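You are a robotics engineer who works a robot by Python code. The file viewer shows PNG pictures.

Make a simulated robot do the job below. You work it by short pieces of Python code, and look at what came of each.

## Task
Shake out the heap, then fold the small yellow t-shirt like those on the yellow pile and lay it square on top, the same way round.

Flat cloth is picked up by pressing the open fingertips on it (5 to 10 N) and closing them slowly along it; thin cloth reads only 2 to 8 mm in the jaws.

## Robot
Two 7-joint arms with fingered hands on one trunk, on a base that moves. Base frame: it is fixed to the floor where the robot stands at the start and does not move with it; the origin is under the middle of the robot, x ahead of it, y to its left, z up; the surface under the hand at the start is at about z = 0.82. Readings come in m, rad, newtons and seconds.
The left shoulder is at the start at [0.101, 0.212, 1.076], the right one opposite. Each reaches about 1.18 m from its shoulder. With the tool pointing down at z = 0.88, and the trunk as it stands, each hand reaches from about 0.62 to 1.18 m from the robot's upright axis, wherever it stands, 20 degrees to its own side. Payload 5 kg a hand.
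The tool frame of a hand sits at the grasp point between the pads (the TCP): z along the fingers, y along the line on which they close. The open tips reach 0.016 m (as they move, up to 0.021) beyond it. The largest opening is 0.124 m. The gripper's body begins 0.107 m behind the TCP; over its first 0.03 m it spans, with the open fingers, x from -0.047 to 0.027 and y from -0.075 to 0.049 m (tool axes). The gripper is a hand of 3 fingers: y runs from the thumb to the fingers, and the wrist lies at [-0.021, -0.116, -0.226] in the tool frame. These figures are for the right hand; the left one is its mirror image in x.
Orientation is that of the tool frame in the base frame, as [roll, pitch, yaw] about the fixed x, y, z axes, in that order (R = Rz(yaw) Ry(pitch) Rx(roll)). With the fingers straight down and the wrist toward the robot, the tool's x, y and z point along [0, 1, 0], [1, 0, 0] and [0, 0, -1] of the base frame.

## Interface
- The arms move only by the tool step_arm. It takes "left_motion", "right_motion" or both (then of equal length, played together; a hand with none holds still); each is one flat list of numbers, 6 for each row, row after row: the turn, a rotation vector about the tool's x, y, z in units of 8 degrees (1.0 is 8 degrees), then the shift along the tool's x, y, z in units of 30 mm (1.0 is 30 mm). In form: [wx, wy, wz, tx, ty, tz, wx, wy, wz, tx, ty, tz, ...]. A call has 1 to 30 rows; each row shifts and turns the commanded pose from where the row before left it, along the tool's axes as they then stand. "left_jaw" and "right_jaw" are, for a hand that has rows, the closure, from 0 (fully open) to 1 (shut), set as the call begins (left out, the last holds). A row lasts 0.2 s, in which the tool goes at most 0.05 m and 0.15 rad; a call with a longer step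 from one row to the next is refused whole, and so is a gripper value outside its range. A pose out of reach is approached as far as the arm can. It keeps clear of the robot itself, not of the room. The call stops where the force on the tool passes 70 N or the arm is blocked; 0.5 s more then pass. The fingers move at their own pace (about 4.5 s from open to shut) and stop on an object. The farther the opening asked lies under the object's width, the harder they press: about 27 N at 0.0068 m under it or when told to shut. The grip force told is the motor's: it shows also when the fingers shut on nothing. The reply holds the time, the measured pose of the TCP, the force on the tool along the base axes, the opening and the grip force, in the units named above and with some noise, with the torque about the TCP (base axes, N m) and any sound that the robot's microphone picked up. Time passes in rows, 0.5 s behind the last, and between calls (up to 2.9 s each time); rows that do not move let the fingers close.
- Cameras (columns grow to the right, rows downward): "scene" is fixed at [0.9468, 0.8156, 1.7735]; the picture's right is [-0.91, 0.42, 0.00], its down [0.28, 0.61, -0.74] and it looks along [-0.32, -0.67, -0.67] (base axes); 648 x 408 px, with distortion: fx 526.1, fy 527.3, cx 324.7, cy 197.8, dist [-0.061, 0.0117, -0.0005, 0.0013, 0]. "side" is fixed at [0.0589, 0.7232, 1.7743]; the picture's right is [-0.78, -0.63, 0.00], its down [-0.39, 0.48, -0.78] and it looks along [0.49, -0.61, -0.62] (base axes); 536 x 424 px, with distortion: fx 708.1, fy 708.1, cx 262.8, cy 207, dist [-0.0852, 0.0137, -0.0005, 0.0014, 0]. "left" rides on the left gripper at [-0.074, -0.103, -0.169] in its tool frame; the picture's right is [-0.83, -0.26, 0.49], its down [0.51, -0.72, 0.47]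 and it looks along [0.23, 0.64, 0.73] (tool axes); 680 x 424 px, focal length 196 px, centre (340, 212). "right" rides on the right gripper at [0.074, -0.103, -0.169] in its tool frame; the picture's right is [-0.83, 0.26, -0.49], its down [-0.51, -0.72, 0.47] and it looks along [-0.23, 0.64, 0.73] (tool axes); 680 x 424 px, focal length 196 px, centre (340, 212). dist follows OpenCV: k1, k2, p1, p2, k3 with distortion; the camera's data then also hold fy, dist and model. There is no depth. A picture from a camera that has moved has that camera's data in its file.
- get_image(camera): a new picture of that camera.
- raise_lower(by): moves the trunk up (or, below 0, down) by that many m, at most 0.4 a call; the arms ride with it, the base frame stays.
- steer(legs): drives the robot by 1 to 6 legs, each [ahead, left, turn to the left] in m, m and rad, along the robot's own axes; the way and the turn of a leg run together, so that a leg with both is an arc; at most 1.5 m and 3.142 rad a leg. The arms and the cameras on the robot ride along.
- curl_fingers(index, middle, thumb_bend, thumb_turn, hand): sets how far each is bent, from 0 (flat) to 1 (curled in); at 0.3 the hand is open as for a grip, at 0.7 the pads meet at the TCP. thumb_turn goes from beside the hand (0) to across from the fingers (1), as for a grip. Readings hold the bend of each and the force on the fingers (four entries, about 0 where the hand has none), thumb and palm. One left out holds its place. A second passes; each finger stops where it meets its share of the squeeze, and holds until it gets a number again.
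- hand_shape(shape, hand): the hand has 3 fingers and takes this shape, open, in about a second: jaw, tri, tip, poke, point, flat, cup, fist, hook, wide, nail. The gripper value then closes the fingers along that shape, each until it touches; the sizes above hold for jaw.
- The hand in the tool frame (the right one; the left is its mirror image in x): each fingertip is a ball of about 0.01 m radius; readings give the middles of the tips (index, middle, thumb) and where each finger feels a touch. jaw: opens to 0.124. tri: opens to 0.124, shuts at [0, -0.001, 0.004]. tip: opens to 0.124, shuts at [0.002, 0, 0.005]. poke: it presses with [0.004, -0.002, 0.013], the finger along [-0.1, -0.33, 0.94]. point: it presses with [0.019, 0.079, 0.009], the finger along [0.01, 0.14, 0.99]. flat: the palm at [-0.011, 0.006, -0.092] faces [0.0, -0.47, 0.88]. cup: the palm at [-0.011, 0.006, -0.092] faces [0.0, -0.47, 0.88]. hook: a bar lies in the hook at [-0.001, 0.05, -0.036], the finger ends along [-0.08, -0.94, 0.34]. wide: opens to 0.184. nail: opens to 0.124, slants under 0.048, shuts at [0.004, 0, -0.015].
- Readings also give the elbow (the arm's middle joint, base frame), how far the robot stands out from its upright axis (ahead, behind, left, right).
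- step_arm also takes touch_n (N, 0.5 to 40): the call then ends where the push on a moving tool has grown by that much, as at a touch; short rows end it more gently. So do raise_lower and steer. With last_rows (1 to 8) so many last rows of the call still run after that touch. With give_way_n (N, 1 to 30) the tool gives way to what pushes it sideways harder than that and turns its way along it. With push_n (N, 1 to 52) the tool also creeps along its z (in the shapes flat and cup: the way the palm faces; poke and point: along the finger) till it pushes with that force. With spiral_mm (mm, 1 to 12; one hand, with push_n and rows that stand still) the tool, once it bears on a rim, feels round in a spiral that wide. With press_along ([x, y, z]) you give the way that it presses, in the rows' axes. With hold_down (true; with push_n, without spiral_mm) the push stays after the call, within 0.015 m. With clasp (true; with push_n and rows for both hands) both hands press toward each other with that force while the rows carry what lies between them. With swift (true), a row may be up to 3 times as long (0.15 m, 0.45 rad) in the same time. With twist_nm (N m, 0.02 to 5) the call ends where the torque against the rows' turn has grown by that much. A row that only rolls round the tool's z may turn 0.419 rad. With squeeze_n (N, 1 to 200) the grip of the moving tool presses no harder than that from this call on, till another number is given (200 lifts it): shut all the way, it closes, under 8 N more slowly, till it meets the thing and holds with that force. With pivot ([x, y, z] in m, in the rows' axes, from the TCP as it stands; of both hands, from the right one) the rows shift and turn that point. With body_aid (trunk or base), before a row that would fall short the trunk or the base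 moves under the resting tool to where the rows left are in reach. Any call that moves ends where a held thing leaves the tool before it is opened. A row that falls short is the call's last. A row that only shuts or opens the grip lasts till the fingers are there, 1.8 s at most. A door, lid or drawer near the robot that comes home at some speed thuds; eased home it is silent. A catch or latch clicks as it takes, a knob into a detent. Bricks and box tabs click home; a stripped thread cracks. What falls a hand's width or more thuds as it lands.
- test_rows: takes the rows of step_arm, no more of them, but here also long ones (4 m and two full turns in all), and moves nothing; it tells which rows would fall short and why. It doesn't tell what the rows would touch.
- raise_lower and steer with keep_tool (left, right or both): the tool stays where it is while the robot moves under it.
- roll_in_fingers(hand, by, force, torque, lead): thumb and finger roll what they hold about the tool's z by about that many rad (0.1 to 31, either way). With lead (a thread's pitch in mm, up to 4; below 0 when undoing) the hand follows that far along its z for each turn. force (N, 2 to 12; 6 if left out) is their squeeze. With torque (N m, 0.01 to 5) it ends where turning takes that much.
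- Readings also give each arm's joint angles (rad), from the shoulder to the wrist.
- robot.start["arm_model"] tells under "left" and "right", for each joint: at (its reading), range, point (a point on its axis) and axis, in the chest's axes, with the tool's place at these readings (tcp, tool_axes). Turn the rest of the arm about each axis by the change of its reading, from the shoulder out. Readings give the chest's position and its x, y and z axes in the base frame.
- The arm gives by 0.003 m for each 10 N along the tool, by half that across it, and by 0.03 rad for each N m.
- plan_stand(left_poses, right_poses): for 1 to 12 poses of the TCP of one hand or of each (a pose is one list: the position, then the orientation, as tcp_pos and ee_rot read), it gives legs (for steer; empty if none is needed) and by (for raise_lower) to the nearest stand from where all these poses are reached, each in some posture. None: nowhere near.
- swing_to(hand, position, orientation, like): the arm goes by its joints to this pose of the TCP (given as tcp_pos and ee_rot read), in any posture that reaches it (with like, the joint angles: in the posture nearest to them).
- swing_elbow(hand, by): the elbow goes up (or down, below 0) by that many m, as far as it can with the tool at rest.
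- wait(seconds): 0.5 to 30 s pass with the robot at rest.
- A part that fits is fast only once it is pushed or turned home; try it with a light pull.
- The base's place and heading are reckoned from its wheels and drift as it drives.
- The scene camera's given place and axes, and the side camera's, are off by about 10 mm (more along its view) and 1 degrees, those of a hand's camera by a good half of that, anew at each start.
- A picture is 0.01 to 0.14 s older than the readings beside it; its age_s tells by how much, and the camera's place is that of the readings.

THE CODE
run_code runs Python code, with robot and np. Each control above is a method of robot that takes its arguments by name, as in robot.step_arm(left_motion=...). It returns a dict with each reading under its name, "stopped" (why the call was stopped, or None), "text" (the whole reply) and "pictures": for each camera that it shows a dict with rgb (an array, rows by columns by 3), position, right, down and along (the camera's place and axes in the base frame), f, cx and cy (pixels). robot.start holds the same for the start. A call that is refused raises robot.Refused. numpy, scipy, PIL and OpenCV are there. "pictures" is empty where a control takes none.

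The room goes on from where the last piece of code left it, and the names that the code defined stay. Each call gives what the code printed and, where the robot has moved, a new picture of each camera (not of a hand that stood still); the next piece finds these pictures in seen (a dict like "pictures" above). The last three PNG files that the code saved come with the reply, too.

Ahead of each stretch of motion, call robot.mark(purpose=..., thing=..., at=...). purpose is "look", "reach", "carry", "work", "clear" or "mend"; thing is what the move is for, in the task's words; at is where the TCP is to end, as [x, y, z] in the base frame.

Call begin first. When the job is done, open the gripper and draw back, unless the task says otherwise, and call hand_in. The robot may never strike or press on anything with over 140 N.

Request:
begin()

```text
The code runs in /workdir/runs/start0.
time_s: 0.0
left_tcp_pos: [0.6468, 0.3649, 1.1082]
left_ee_rot: [-3.138, 0.007, 1.573]
left_force: [0.0, 0.0, 0.0]
left_torque: [0.0, 0.0, 0.0]
left_gripper_width: 0.1239
left_gripper_force: 0.1
left_shape: jaw
left_bend: [0.3, 0.3, 0.3, 0.97]
left_finger forces: [0.0, 0.0, 0.1, 0.0, 0.0, 0.0]
left_fingertips: [[-0.0089, 0.0709, 0.0048], [0.0152, 0.0719, 0.0047], [-0.0003, -0.0725, 0.0019]]
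left_joint angles: [2.126, 1.243, -0.841, 2.072, 1.398, -1.696, 0.742]
left_elbow: [0.282, 0.656, 1.0849]
right_tcp_pos: [0.6745, -0.16, 1.1388]
right_ee_rot: [-3.138, 0.004, 1.569]
right_force: [0.0, 0.0, 0.0]
right_torque: [0.0, 0.0, 0.0]
right_gripper_width: 0.1237
right_gripper_force: 0.0
right_shape: jaw
right_bend: [0.3, 0.3, 0.3, 0.97]
right_finger forces: [0.1, 0.1, 0.0, 0.1, 0.0, 0.1]
right_fingertips: [[0.009, 0.0703, 0.004], [-0.0162, 0.0722, 0.0048], [0.0003, -0.072, 0.0025]]
right_joint angles: [2.512, 0.88, -1.25, 2.044, -1.744, 1.717, -2.026]
right_elbow: [0.4139, -0.5579, 1.1851]
trunk travel left (down, up): [-0.265, 0.299]
robot x, y, heading: [-0.0, 0.0013, -0.004]
stands out: [0.77, 0.3, 0.75, 0.64]
chest position: [0.085, 0.0, 1.0881]
chest axes: [[0.8021, 0.0, -0.5971], [0.0, 1.0, 0.0], [0.5971, 0.0, 0.8021]]
at 0 s; pictures: scene, right, left, side
```

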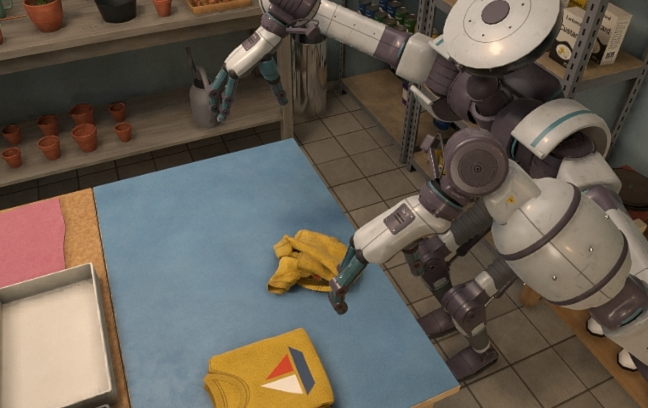

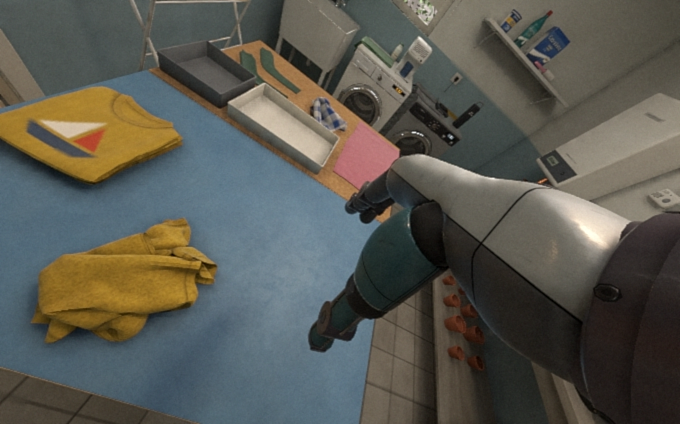

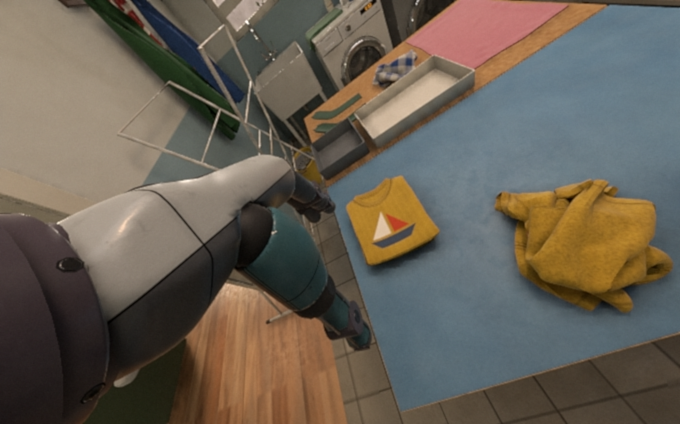

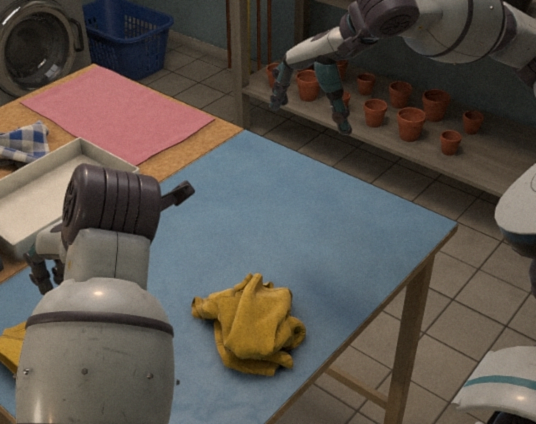

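```python
import numpy as np, cv2, os
from PIL import Image
print(os.getcwd())
P=robot.start['pictures']
for k,v in P.items():
    print(k,{a:(b if a!='rgb' else b.shape) for a,b in v.items()})
print([k for k in robot.start.keys()])
print(robot.start['arm_model'])
def up(p,name,box=None,s=3):
    im=Image.fromarray(p['rgb'])
    if box: im=im.crop(box)
    im=im.resize((im.width*s,im.height*s),Image.LANCZOS); im.save(name)
up(P['scene'],'a.png',(160,200,420,408),4)
up(P['left'],'b.png',(320,130,680,340),4)
up(P['right'],'c.png',(0,60,260,360),4)
```

```text
/workdir/runs/start0
scene {'position': array([0.9468, 0.8156, 1.7735]), 'right': array([-0.9053,  0.4247,  0.    ]), 'down': array([ 0.2843,  0.6061, -0.7428]), 'along': array([-0.3155, -0.6725, -0.6695]), 'f': 526.1, 'cx': 324.7, 'cy': 197.8, 'fy': 527.3, 'dist': array([-0.061 ,  0.0117, -0.0005,  0.0013,  0.    ]), 'model': 'radial', 'age_s': 0.024, 'rgb': (408, 648, 3)}
right {'position': array([ 0.5734, -0.0854,  1.3074]), 'right': array([ 0.262 , -0.8288,  0.4945]), 'down': array([-0.7236, -0.5077, -0.4676]), 'along': array([ 0.6385, -0.2353, -0.7327]), 'f': 196.1, 'cx': 340.0, 'cy': 212.0, 'age_s': 0.02, 'rgb': (424, 680, 3)}
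left {'position': array([0.5444, 0.2927, 1.2773]), 'right': array([-0.2624, -0.8336, -0.4861]), 'down': array([-0.7242,  0.503 , -0.4718]), 'along': array([ 0.6377,  0.2283, -0.7357]), 'f': 196.1, 'cx': 340.0, 'cy': 212.0, 'age_s': 0.023, 'rgb': (424, 680, 3)}
side {'position': array([0.0589, 0.7232, 1.7743]), 'right': array([-0.7802, -0.6256,  0.    ]), 'down': array([-0.388 ,  0.4838, -0.7845]), 'along': array([ 0.4907, -0.612 , -0.6202]), 'f': 708.1, 'cx': 262.8, 'cy': 207.0, 'fy': 708.1, 'dist': array([-0.0852,  0.0137, -0.0005,  0.0014,  0.    ]), 'model': 'radial', 'age_s': 0.019, 'rgb': (424, 536, 3)}
['stopped', 'text', 'time_s', 'left_tcp_pos', 'left_ee_rot', 'left_force', 'left_torque', 'left_gripper_width', 'left_gripper_force', 'left_shape', 'left_bend', 'left_finger forces', 'left_fingertips', 'left_joint angles', 'left_elbow', 'right_tcp_pos', 'right_ee_rot', 'right_force', 'right_torque', 'right_gripper_width', 'right_gripper_force', 'right_shape', 'right_bend', 'right_finger forces', 'right_fingertips', 'right_joint angles', 'right_elbow', 'trunk travel left (down, up)', 'robot x, y, heading', 'stands out', 'chest position', 'chest axes', 'pictures', 'arm_model']
{'left': {'at': [2.12581, 1.24198, -0.84177, 2.07136, 1.39731, -1.69646, 0.74176], 'range': [[-1.15192, 2.96706], [-0.40143, 2.56563], [-2.56563, 2.56563], [0.03491, 2.51327], [-2.86234, 2.86234], [-2.00713, 2.00713], [-3.00197, 3.00197]], 'point': [[0.02, 0.1279, 0.0], [0.02, 0.2117, 0.0], [0.0594, 0.3476, 0.0244], [0.1602, 0.6558, 0.1151], [0.1854, 0.5875, 0.2414], [0.2115, 0.3876, 0.464], [0.2642, 0.3874, 0.4483]], 'axis': [[0.0, -1.0, 0.0], [-0.527, 0.0, 0.8499], [-0.2745, -0.9464, -0.1702], [0.9288, -0.2151, -0.3017], [-0.0867, 0.6655, -0.7413], [-0.1946, -0.7411, -0.6426], [-0.9585, 0.0045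, 0.285]], 'slides': [False, False, False, False, False, False, False], 'tcp': [0.4385, 0.3649, 0.3515], 'tool_axes': [[0.0027, 1.0, -0.0067], [0.8045, 0.0018, 0.594], [0.5939, -0.007, -0.8045]]}, 'right': {'at': [2.51066, 0.87912, -1.25018, 2.04378, -1.74271, 1.7181, -2.02598], 'range': [[-1.15192, 2.96706], [-0.40143, 2.56563], [-2.56563, 2.56563], [0.03491, 2.51327], [-2.86234, 2.86234], [-2.00713, 2.00713], [-3.00197, 3.00197]], 'point': [[0.02, -0.128, 0.0], [0.02, -0.2117, 0.0], [0.074, -0.3223, 0.0739], [0.2063, -0.5585, 0.2742], [0.2192, -0.4475, 0.3679], [0.215, -0.1803, 0.5049], [0.2678, -0.1805, 0.4893]], 'axis': [[0.0, -1.0, 0.0], [0.8075, 0.0, -0.5898], [0.3762, -0.7702, 0.515], [-0.9095, -0.201, 0.3638], [-0.0141, 0.8897, 0.4563], [-0.2536, 0.4382, -0.8623], [0.9588, -0.0042, -0.2841]], 'slides': [False, False, False, False, False, False, False], 'tcp': [0.4423, -0.1601, 0.3924], 'tool_axes': [[0.0035, 1.0, -0.0027], [0.8039, -0.0012, 0.5948], [0.5947, -0.0043, -0.8039]]}}
at 0 s; pictures: a.png, b.png, c.png
```

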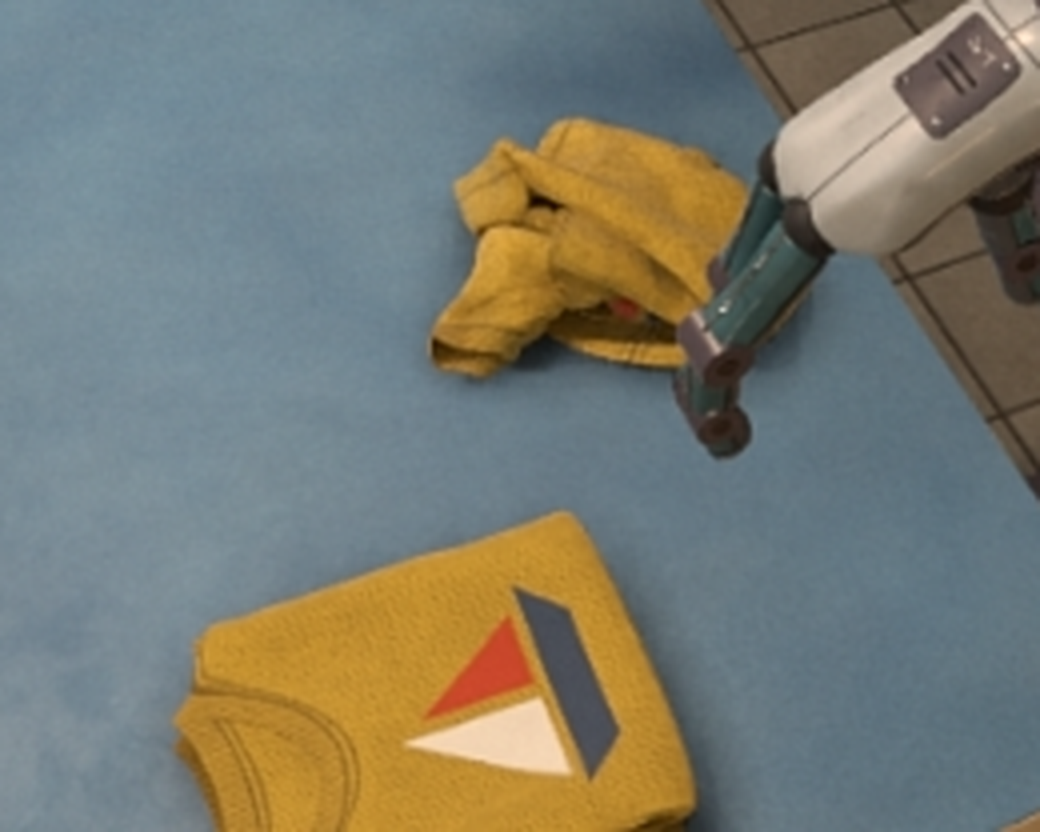

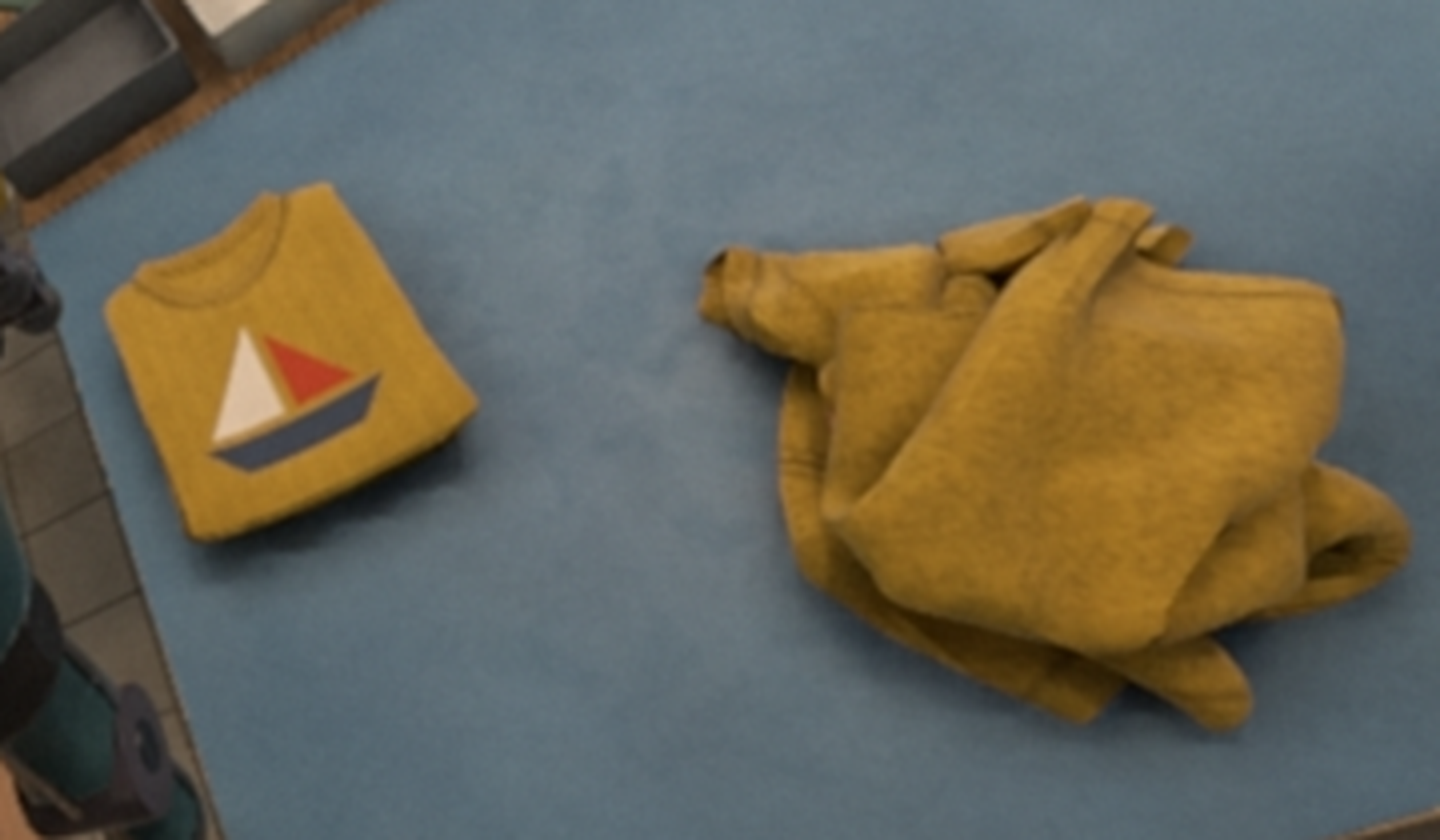

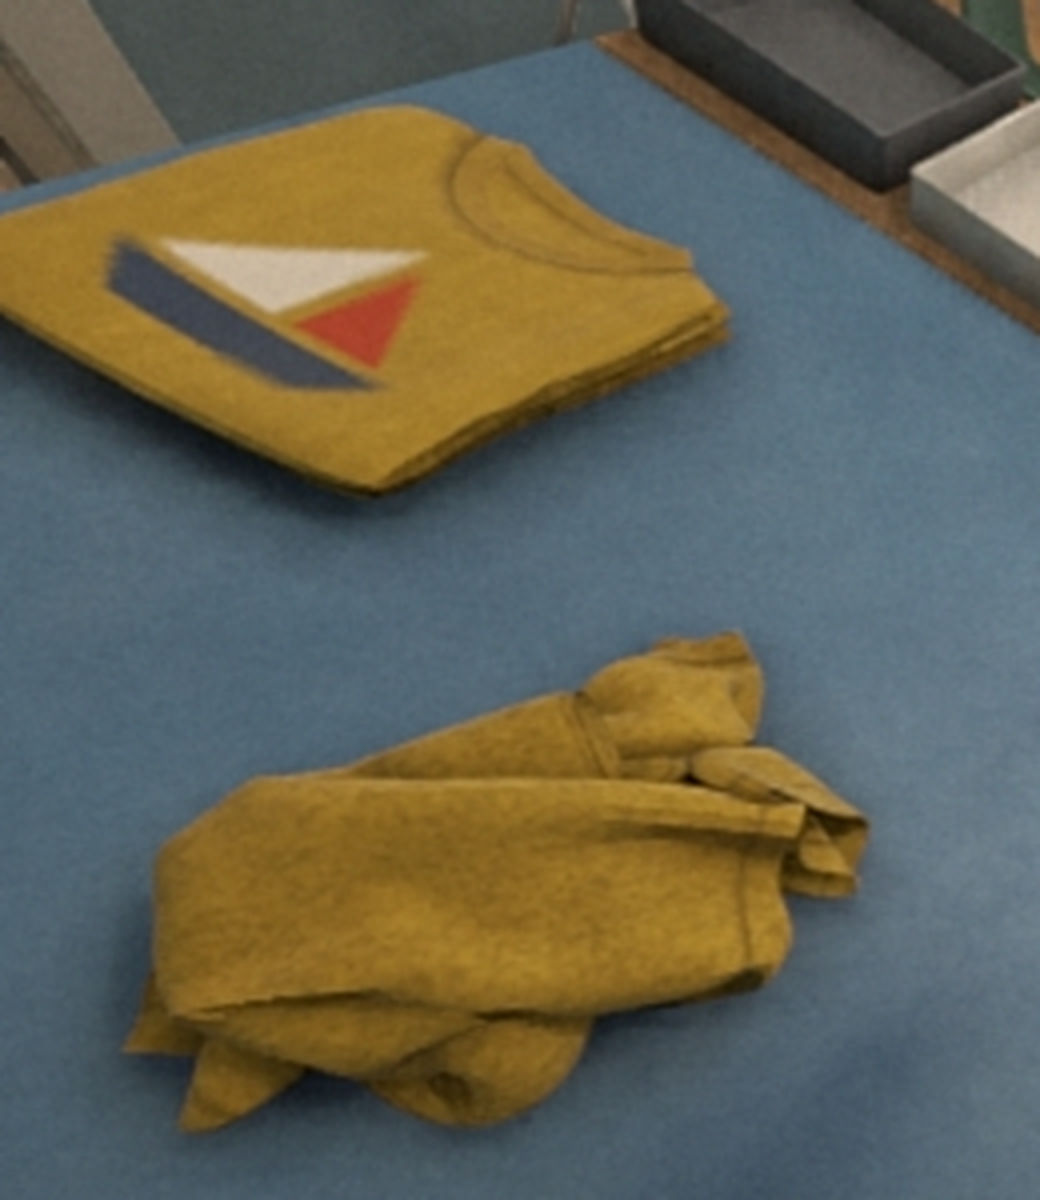

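```python
from scipy.spatial.transform import Rotation as Rot
def proj(p,X):
    X=np.asarray(X,float); d=X-p['position']
    x=d@p['right']; y=d@p['down']; z=d@p['along']
    z=np.where(z<1e-3,1e-3,z)
    x=x/z;y=y/z
    if 'dist' in p:
        k1,k2,p1,p2,k3=p['dist']; r2=x*x+y*y; f=1+k1*r2+k2*r2*r2+k3*r2**3
        x,y=x*f+2*p1*x*y+p2*(r2+2*x*x), y*f+p1*(r2+2*y*y)+2*p2*x*y
    return np.stack([p['f']*x+p['cx'],p.get('fy',p['f'])*y+p['cy']],-1)
def ray(p,u,v):
    if 'dist' in p:
        K=np.array([[p['f'],0,p['cx']],[0,p.get('fy',p['f']),p['cy']],[0,0,1.]])
        x,y=cv2.undistortPoints(np.array([[[u,v]]],float),K,np.array(p['dist'],float))[0,0]
    else: x=(u-p['cx'])/p['f']; y=(v-p['cy'])/p['f']
    d=x*p['right']+y*p['down']+p['along']; return d/np.linalg.norm(d)
def onz(p,u,v,z=0.82):
    d=ray(p,u,v); return p['position']+d*(z-p['position'][2])/d[2]
def tri(*obs):
    A=np.zeros((3,3));b=np.zeros(3)
    for p,u,v in obs:
        d=ray(p,u,v);M=np.eye(3)-np.outer(d,d);A+=M;b+=M@p['position']
    X=np.linalg.solve(A,b)
    return X,[np.round(proj(p,X)-[u,v],1) for p,u,v in obs]
def top(p,z=0.82,xr=(0.3,1.15),yr=(-0.55,0.7),s=1000,grid=0.1):
    # image: up=+x, left=+y
    xs=np.arange(xr[1],xr[0],-1/s); ys=np.arange(yr[1],yr[0],-1/s)
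    Y,X=np.meshgrid(ys,xs); W=np.stack([X,Y,np.full_like(X,z)],-1)
    uv=proj(p,W).astype(np.float32)
    im=cv2.remap(p['rgb'],uv[...,0],uv[...,1],cv2.INTER_CUBIC)
    im=np.ascontiguousarray(im)
    if grid:
        ov=im.copy()
        for x in np.arange(np.ceil(xr[0]/grid)*grid,xr[1],grid):
            r=int(round((xr[1]-x)*s)); cv2.line(ov,(0,r),(im.shape[1],r),(255,255,255),1); cv2.putText(im,'%.2f'%x,(2,r-2),0,0.45,(255,255,255),1);cv2.putText(ov,'%.2f'%x,(2,r-2),0,0.45,(255,255,255),1)
        for y in np.arange(np.ceil(yr[0]/grid)*grid,yr[1],grid):
            c=int(round((yr[1]-y)*s)); cv2.line(ov,(c,0),(c,im.shape[0]),(255,255,255),1); cv2.putText(im,'%.2f'%y,(c+2,12),0,0.45,(255,255,255),1); cv2.putText(ov,'%.2f'%y,(c+2,12),0,0.45,(255,255,255),1)
        im=cv2.addWeighted(im,0.7,ov,0.3,0)
    return im
def sv(im,n): Image.fromarray(im).save(n)
sv(top(P['scene']),'a.png');sv(top(P['left']),'b.png');sv(top(P['right']),'c.png')
```

```text
at 0 s; pictures: a.png, b.png, c.png
```

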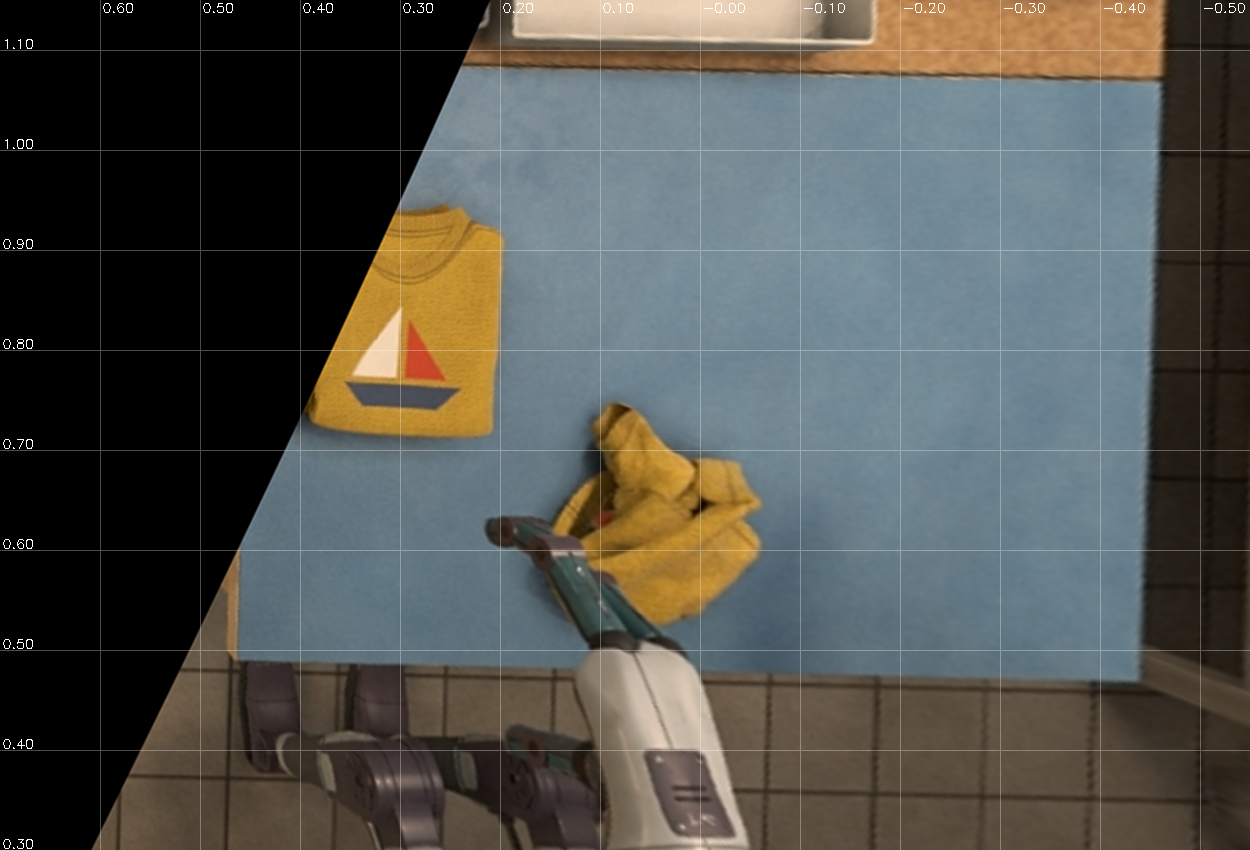

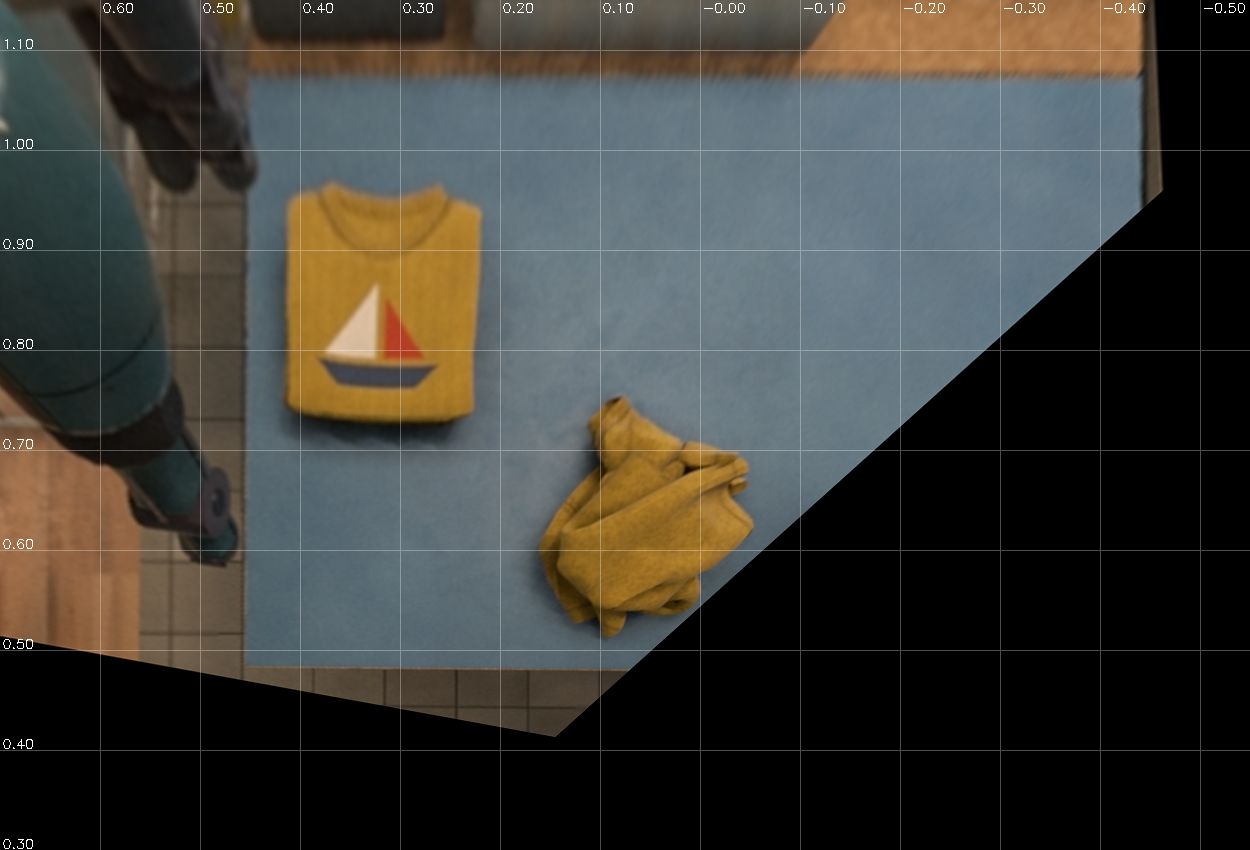

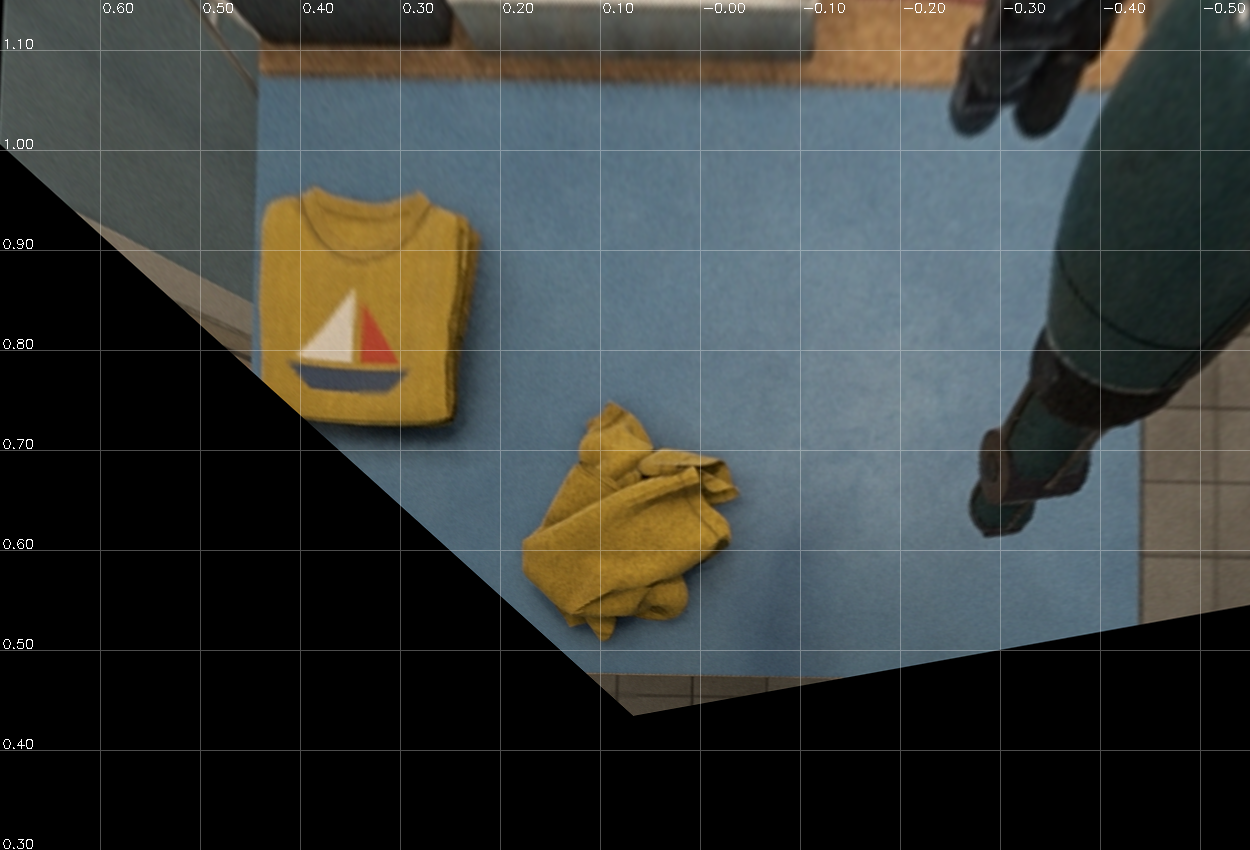

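```python
def grab(cam,n=4):
    ps=[robot.get_image(camera=cam) for i in range(n)]
    ps=[q['pictures'][cam] for q in ps]
    p=dict(ps[-1]); p['rgb']=np.clip(np.mean([q['rgb'].astype(float) for q in ps],0)+0.5,0,255).astype(np.uint8)
    return p
G={c:grab(c,6) for c in ['scene','side','left','right']}
def zoom(p,box,s=5,gain=1.25,tick=20):
    im=Image.fromarray(p['rgb']).crop(box)
    im=np.array(im.resize((int(im.width*s),int(im.height*s)),Image.BICUBIC)).astype(float)
    bl=cv2.GaussianBlur(im,(0,0),s*1.2); im=np.clip((im+0.8*(im-bl))*gain,0,255).astype(np.uint8)
    im=np.ascontiguousarray(im)
    if tick:
        for u in range((box[0]//tick+1)*tick,box[2],tick):
            c=int((u-box[0]+0.5)*s); cv2.line(im,(c,0),(c,8),(255,255,255),1); cv2.putText(im,str(u),(c-12,22),0,0.45,(255,255,255),1)
        for v in range((box[1]//tick+1)*tick,box[3],tick):
            c=int((v-box[1]+0.5)*s); cv2.line(im,(0,c),(8,c),(255,255,255),1); cv2.putText(im,str(v),(10,c+5),0,0.45,(255,255,255),1)
    return im
sv(zoom(G['side'],(180,260,320,390),8),'a.png')
sv(zoom(G['left'],(485,165,680,325),6),'b.png')
sv(zoom(G['right'],(20,205,230,355),6),'c.png')
```

```text
at 0 s; pictures: a.png, b.png, c.png
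```

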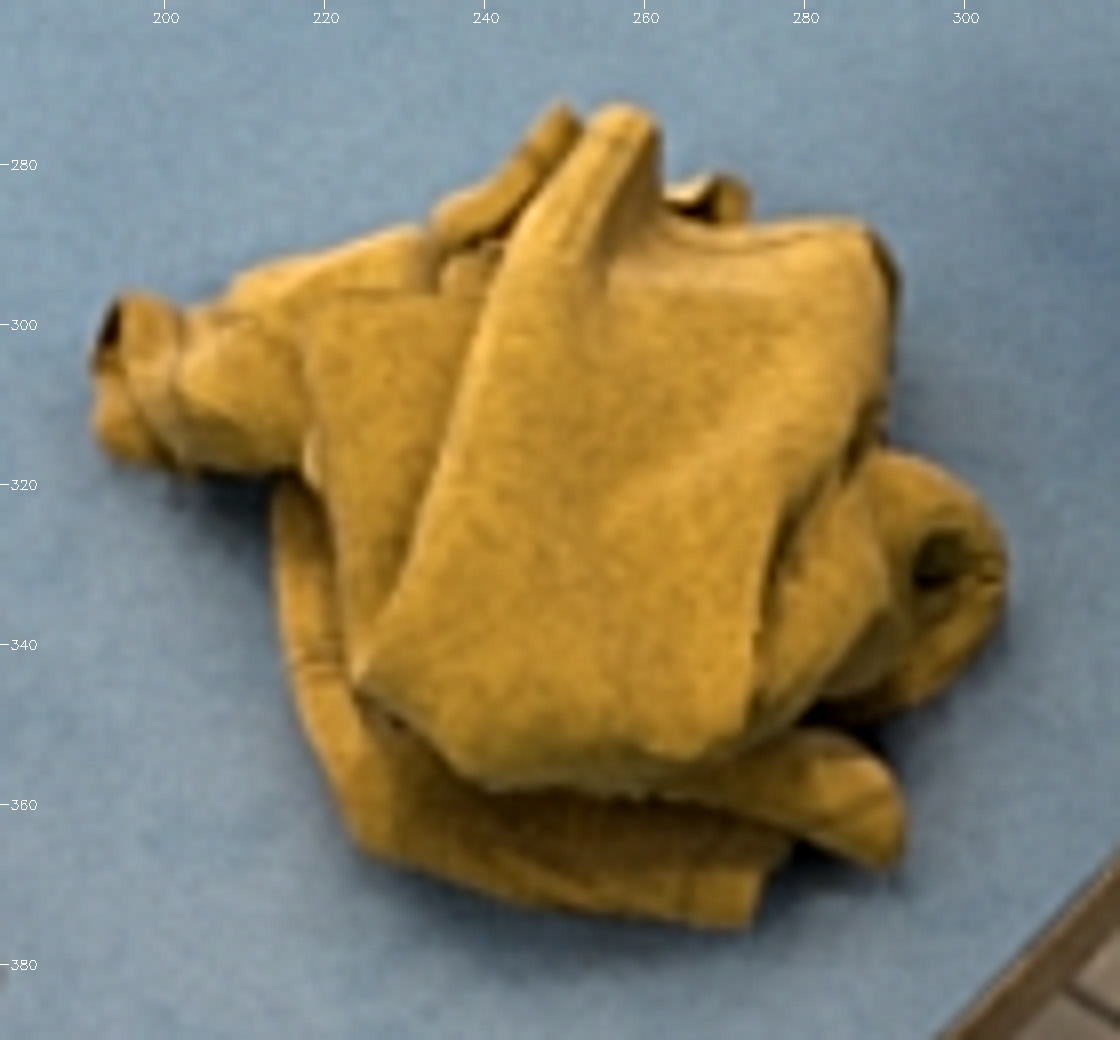

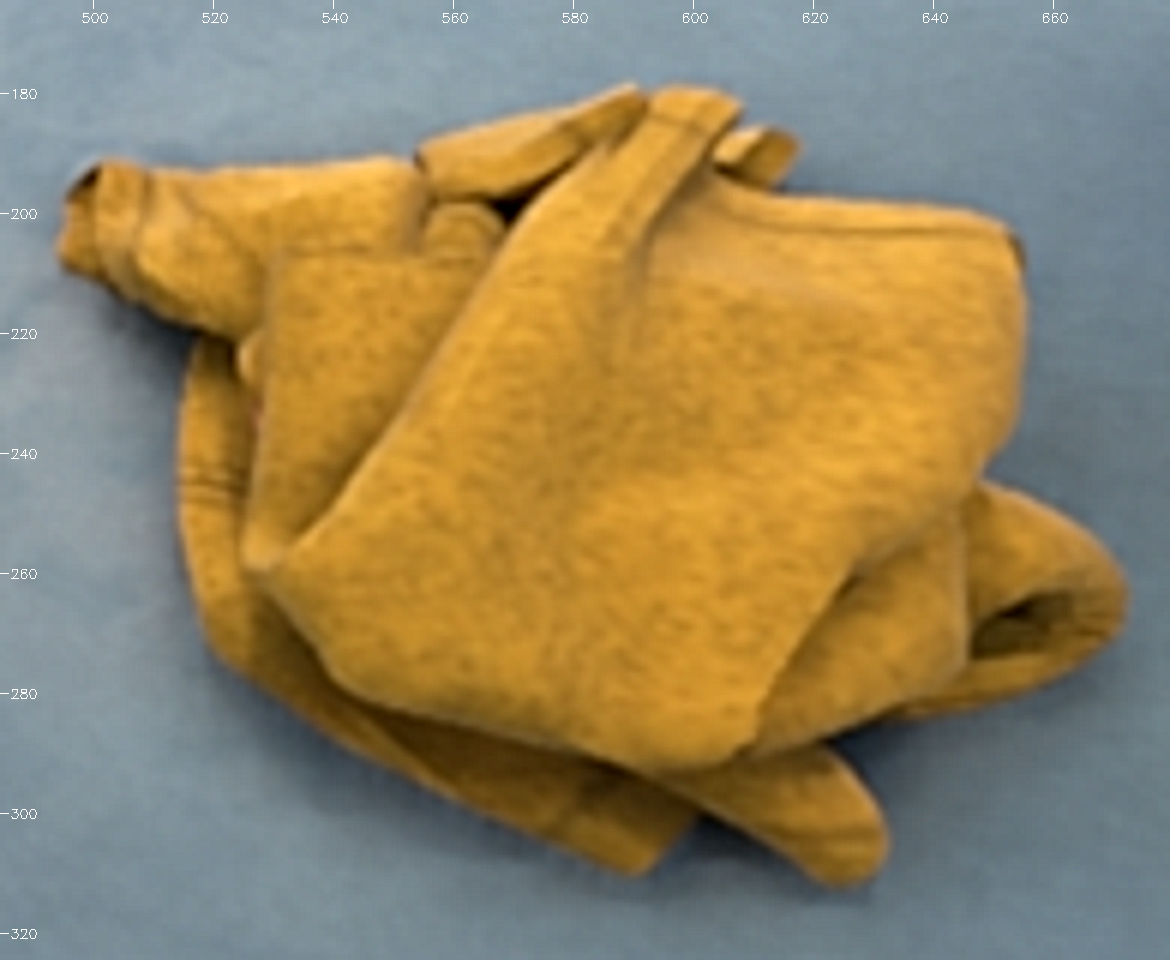

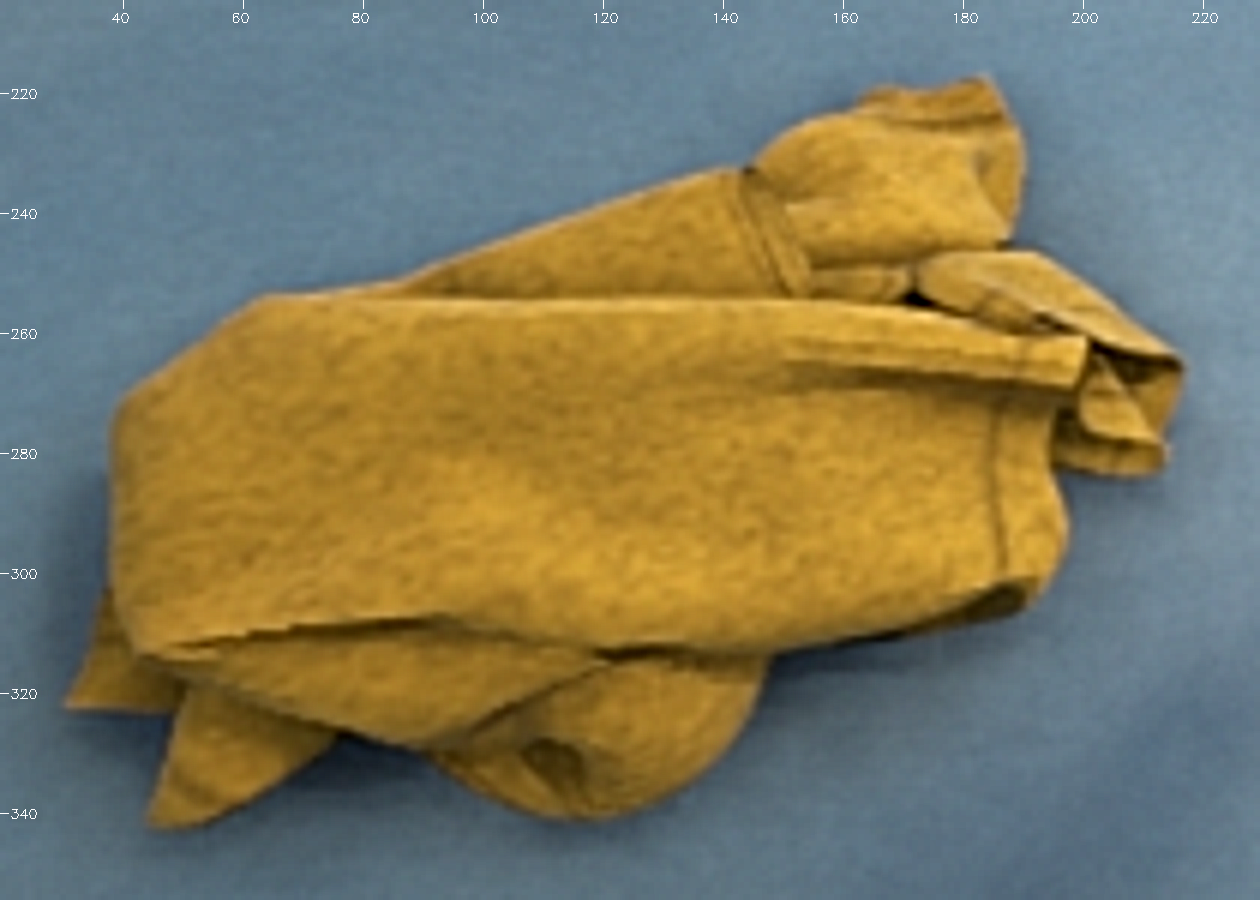

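```python
sv(zoom(G['scene'],(255,220,375,310),10),'a.png')
sv(zoom(G['right'],(0,75,200,195),7,gain=1.5),'b.png')
sv(zoom(G['scene'],(190,315,350,408),8),'c.png')
L,R,S,D=G['left'],G['right'],G['scene'],G['side']
print('hem corner right', tri((L,654,204),(R,193,302),(D,289,289)))
print('hem ridge', tri((L,599,180),(R,200,263),(D,256,273)))
print('sleeve tip near', tri((L,591,310),(R,31,322),(D,273,375)))
print('tip2', tri((L,625,311),(R,45,342),(D,290,368)))
print('sail tip', tri((L,381,212),(R,106,124),(S,261.5,386)))
```

```text
hem corner right (array([ 0.61133666, -0.03410896,  0.84259839]), [array([3.5, 2.7]), array([1.1, 1.1]), array([-3.1, -1.1])])
hem ridge (array([ 0.66763852, -0.0062612 ,  0.87034615]), [array([3.6, 1.8]), array([0.7, 1. ]), array([-3.3, -1. ])])
sleeve tip near (array([0.52272219, 0.12631251, 0.82059564]), [array([1.8, 3.8]), array([2.2, 2. ]), array([-3.3, -1.8])])
tip2 (array([0.50932071, 0.09561776, 0.81909107]), [array([3.1, 4.6]), array([3.1, 0.7]), array([-2.9, -1.5])])
sail tip (array([0.84317876, 0.31894149, 0.84897873]), [array([ 0.4, -0.4]), array([ 0.8, -0.4]), array([1.4, 0.6])])
at 0 s; pictures: a.png, b.png, c.png
```

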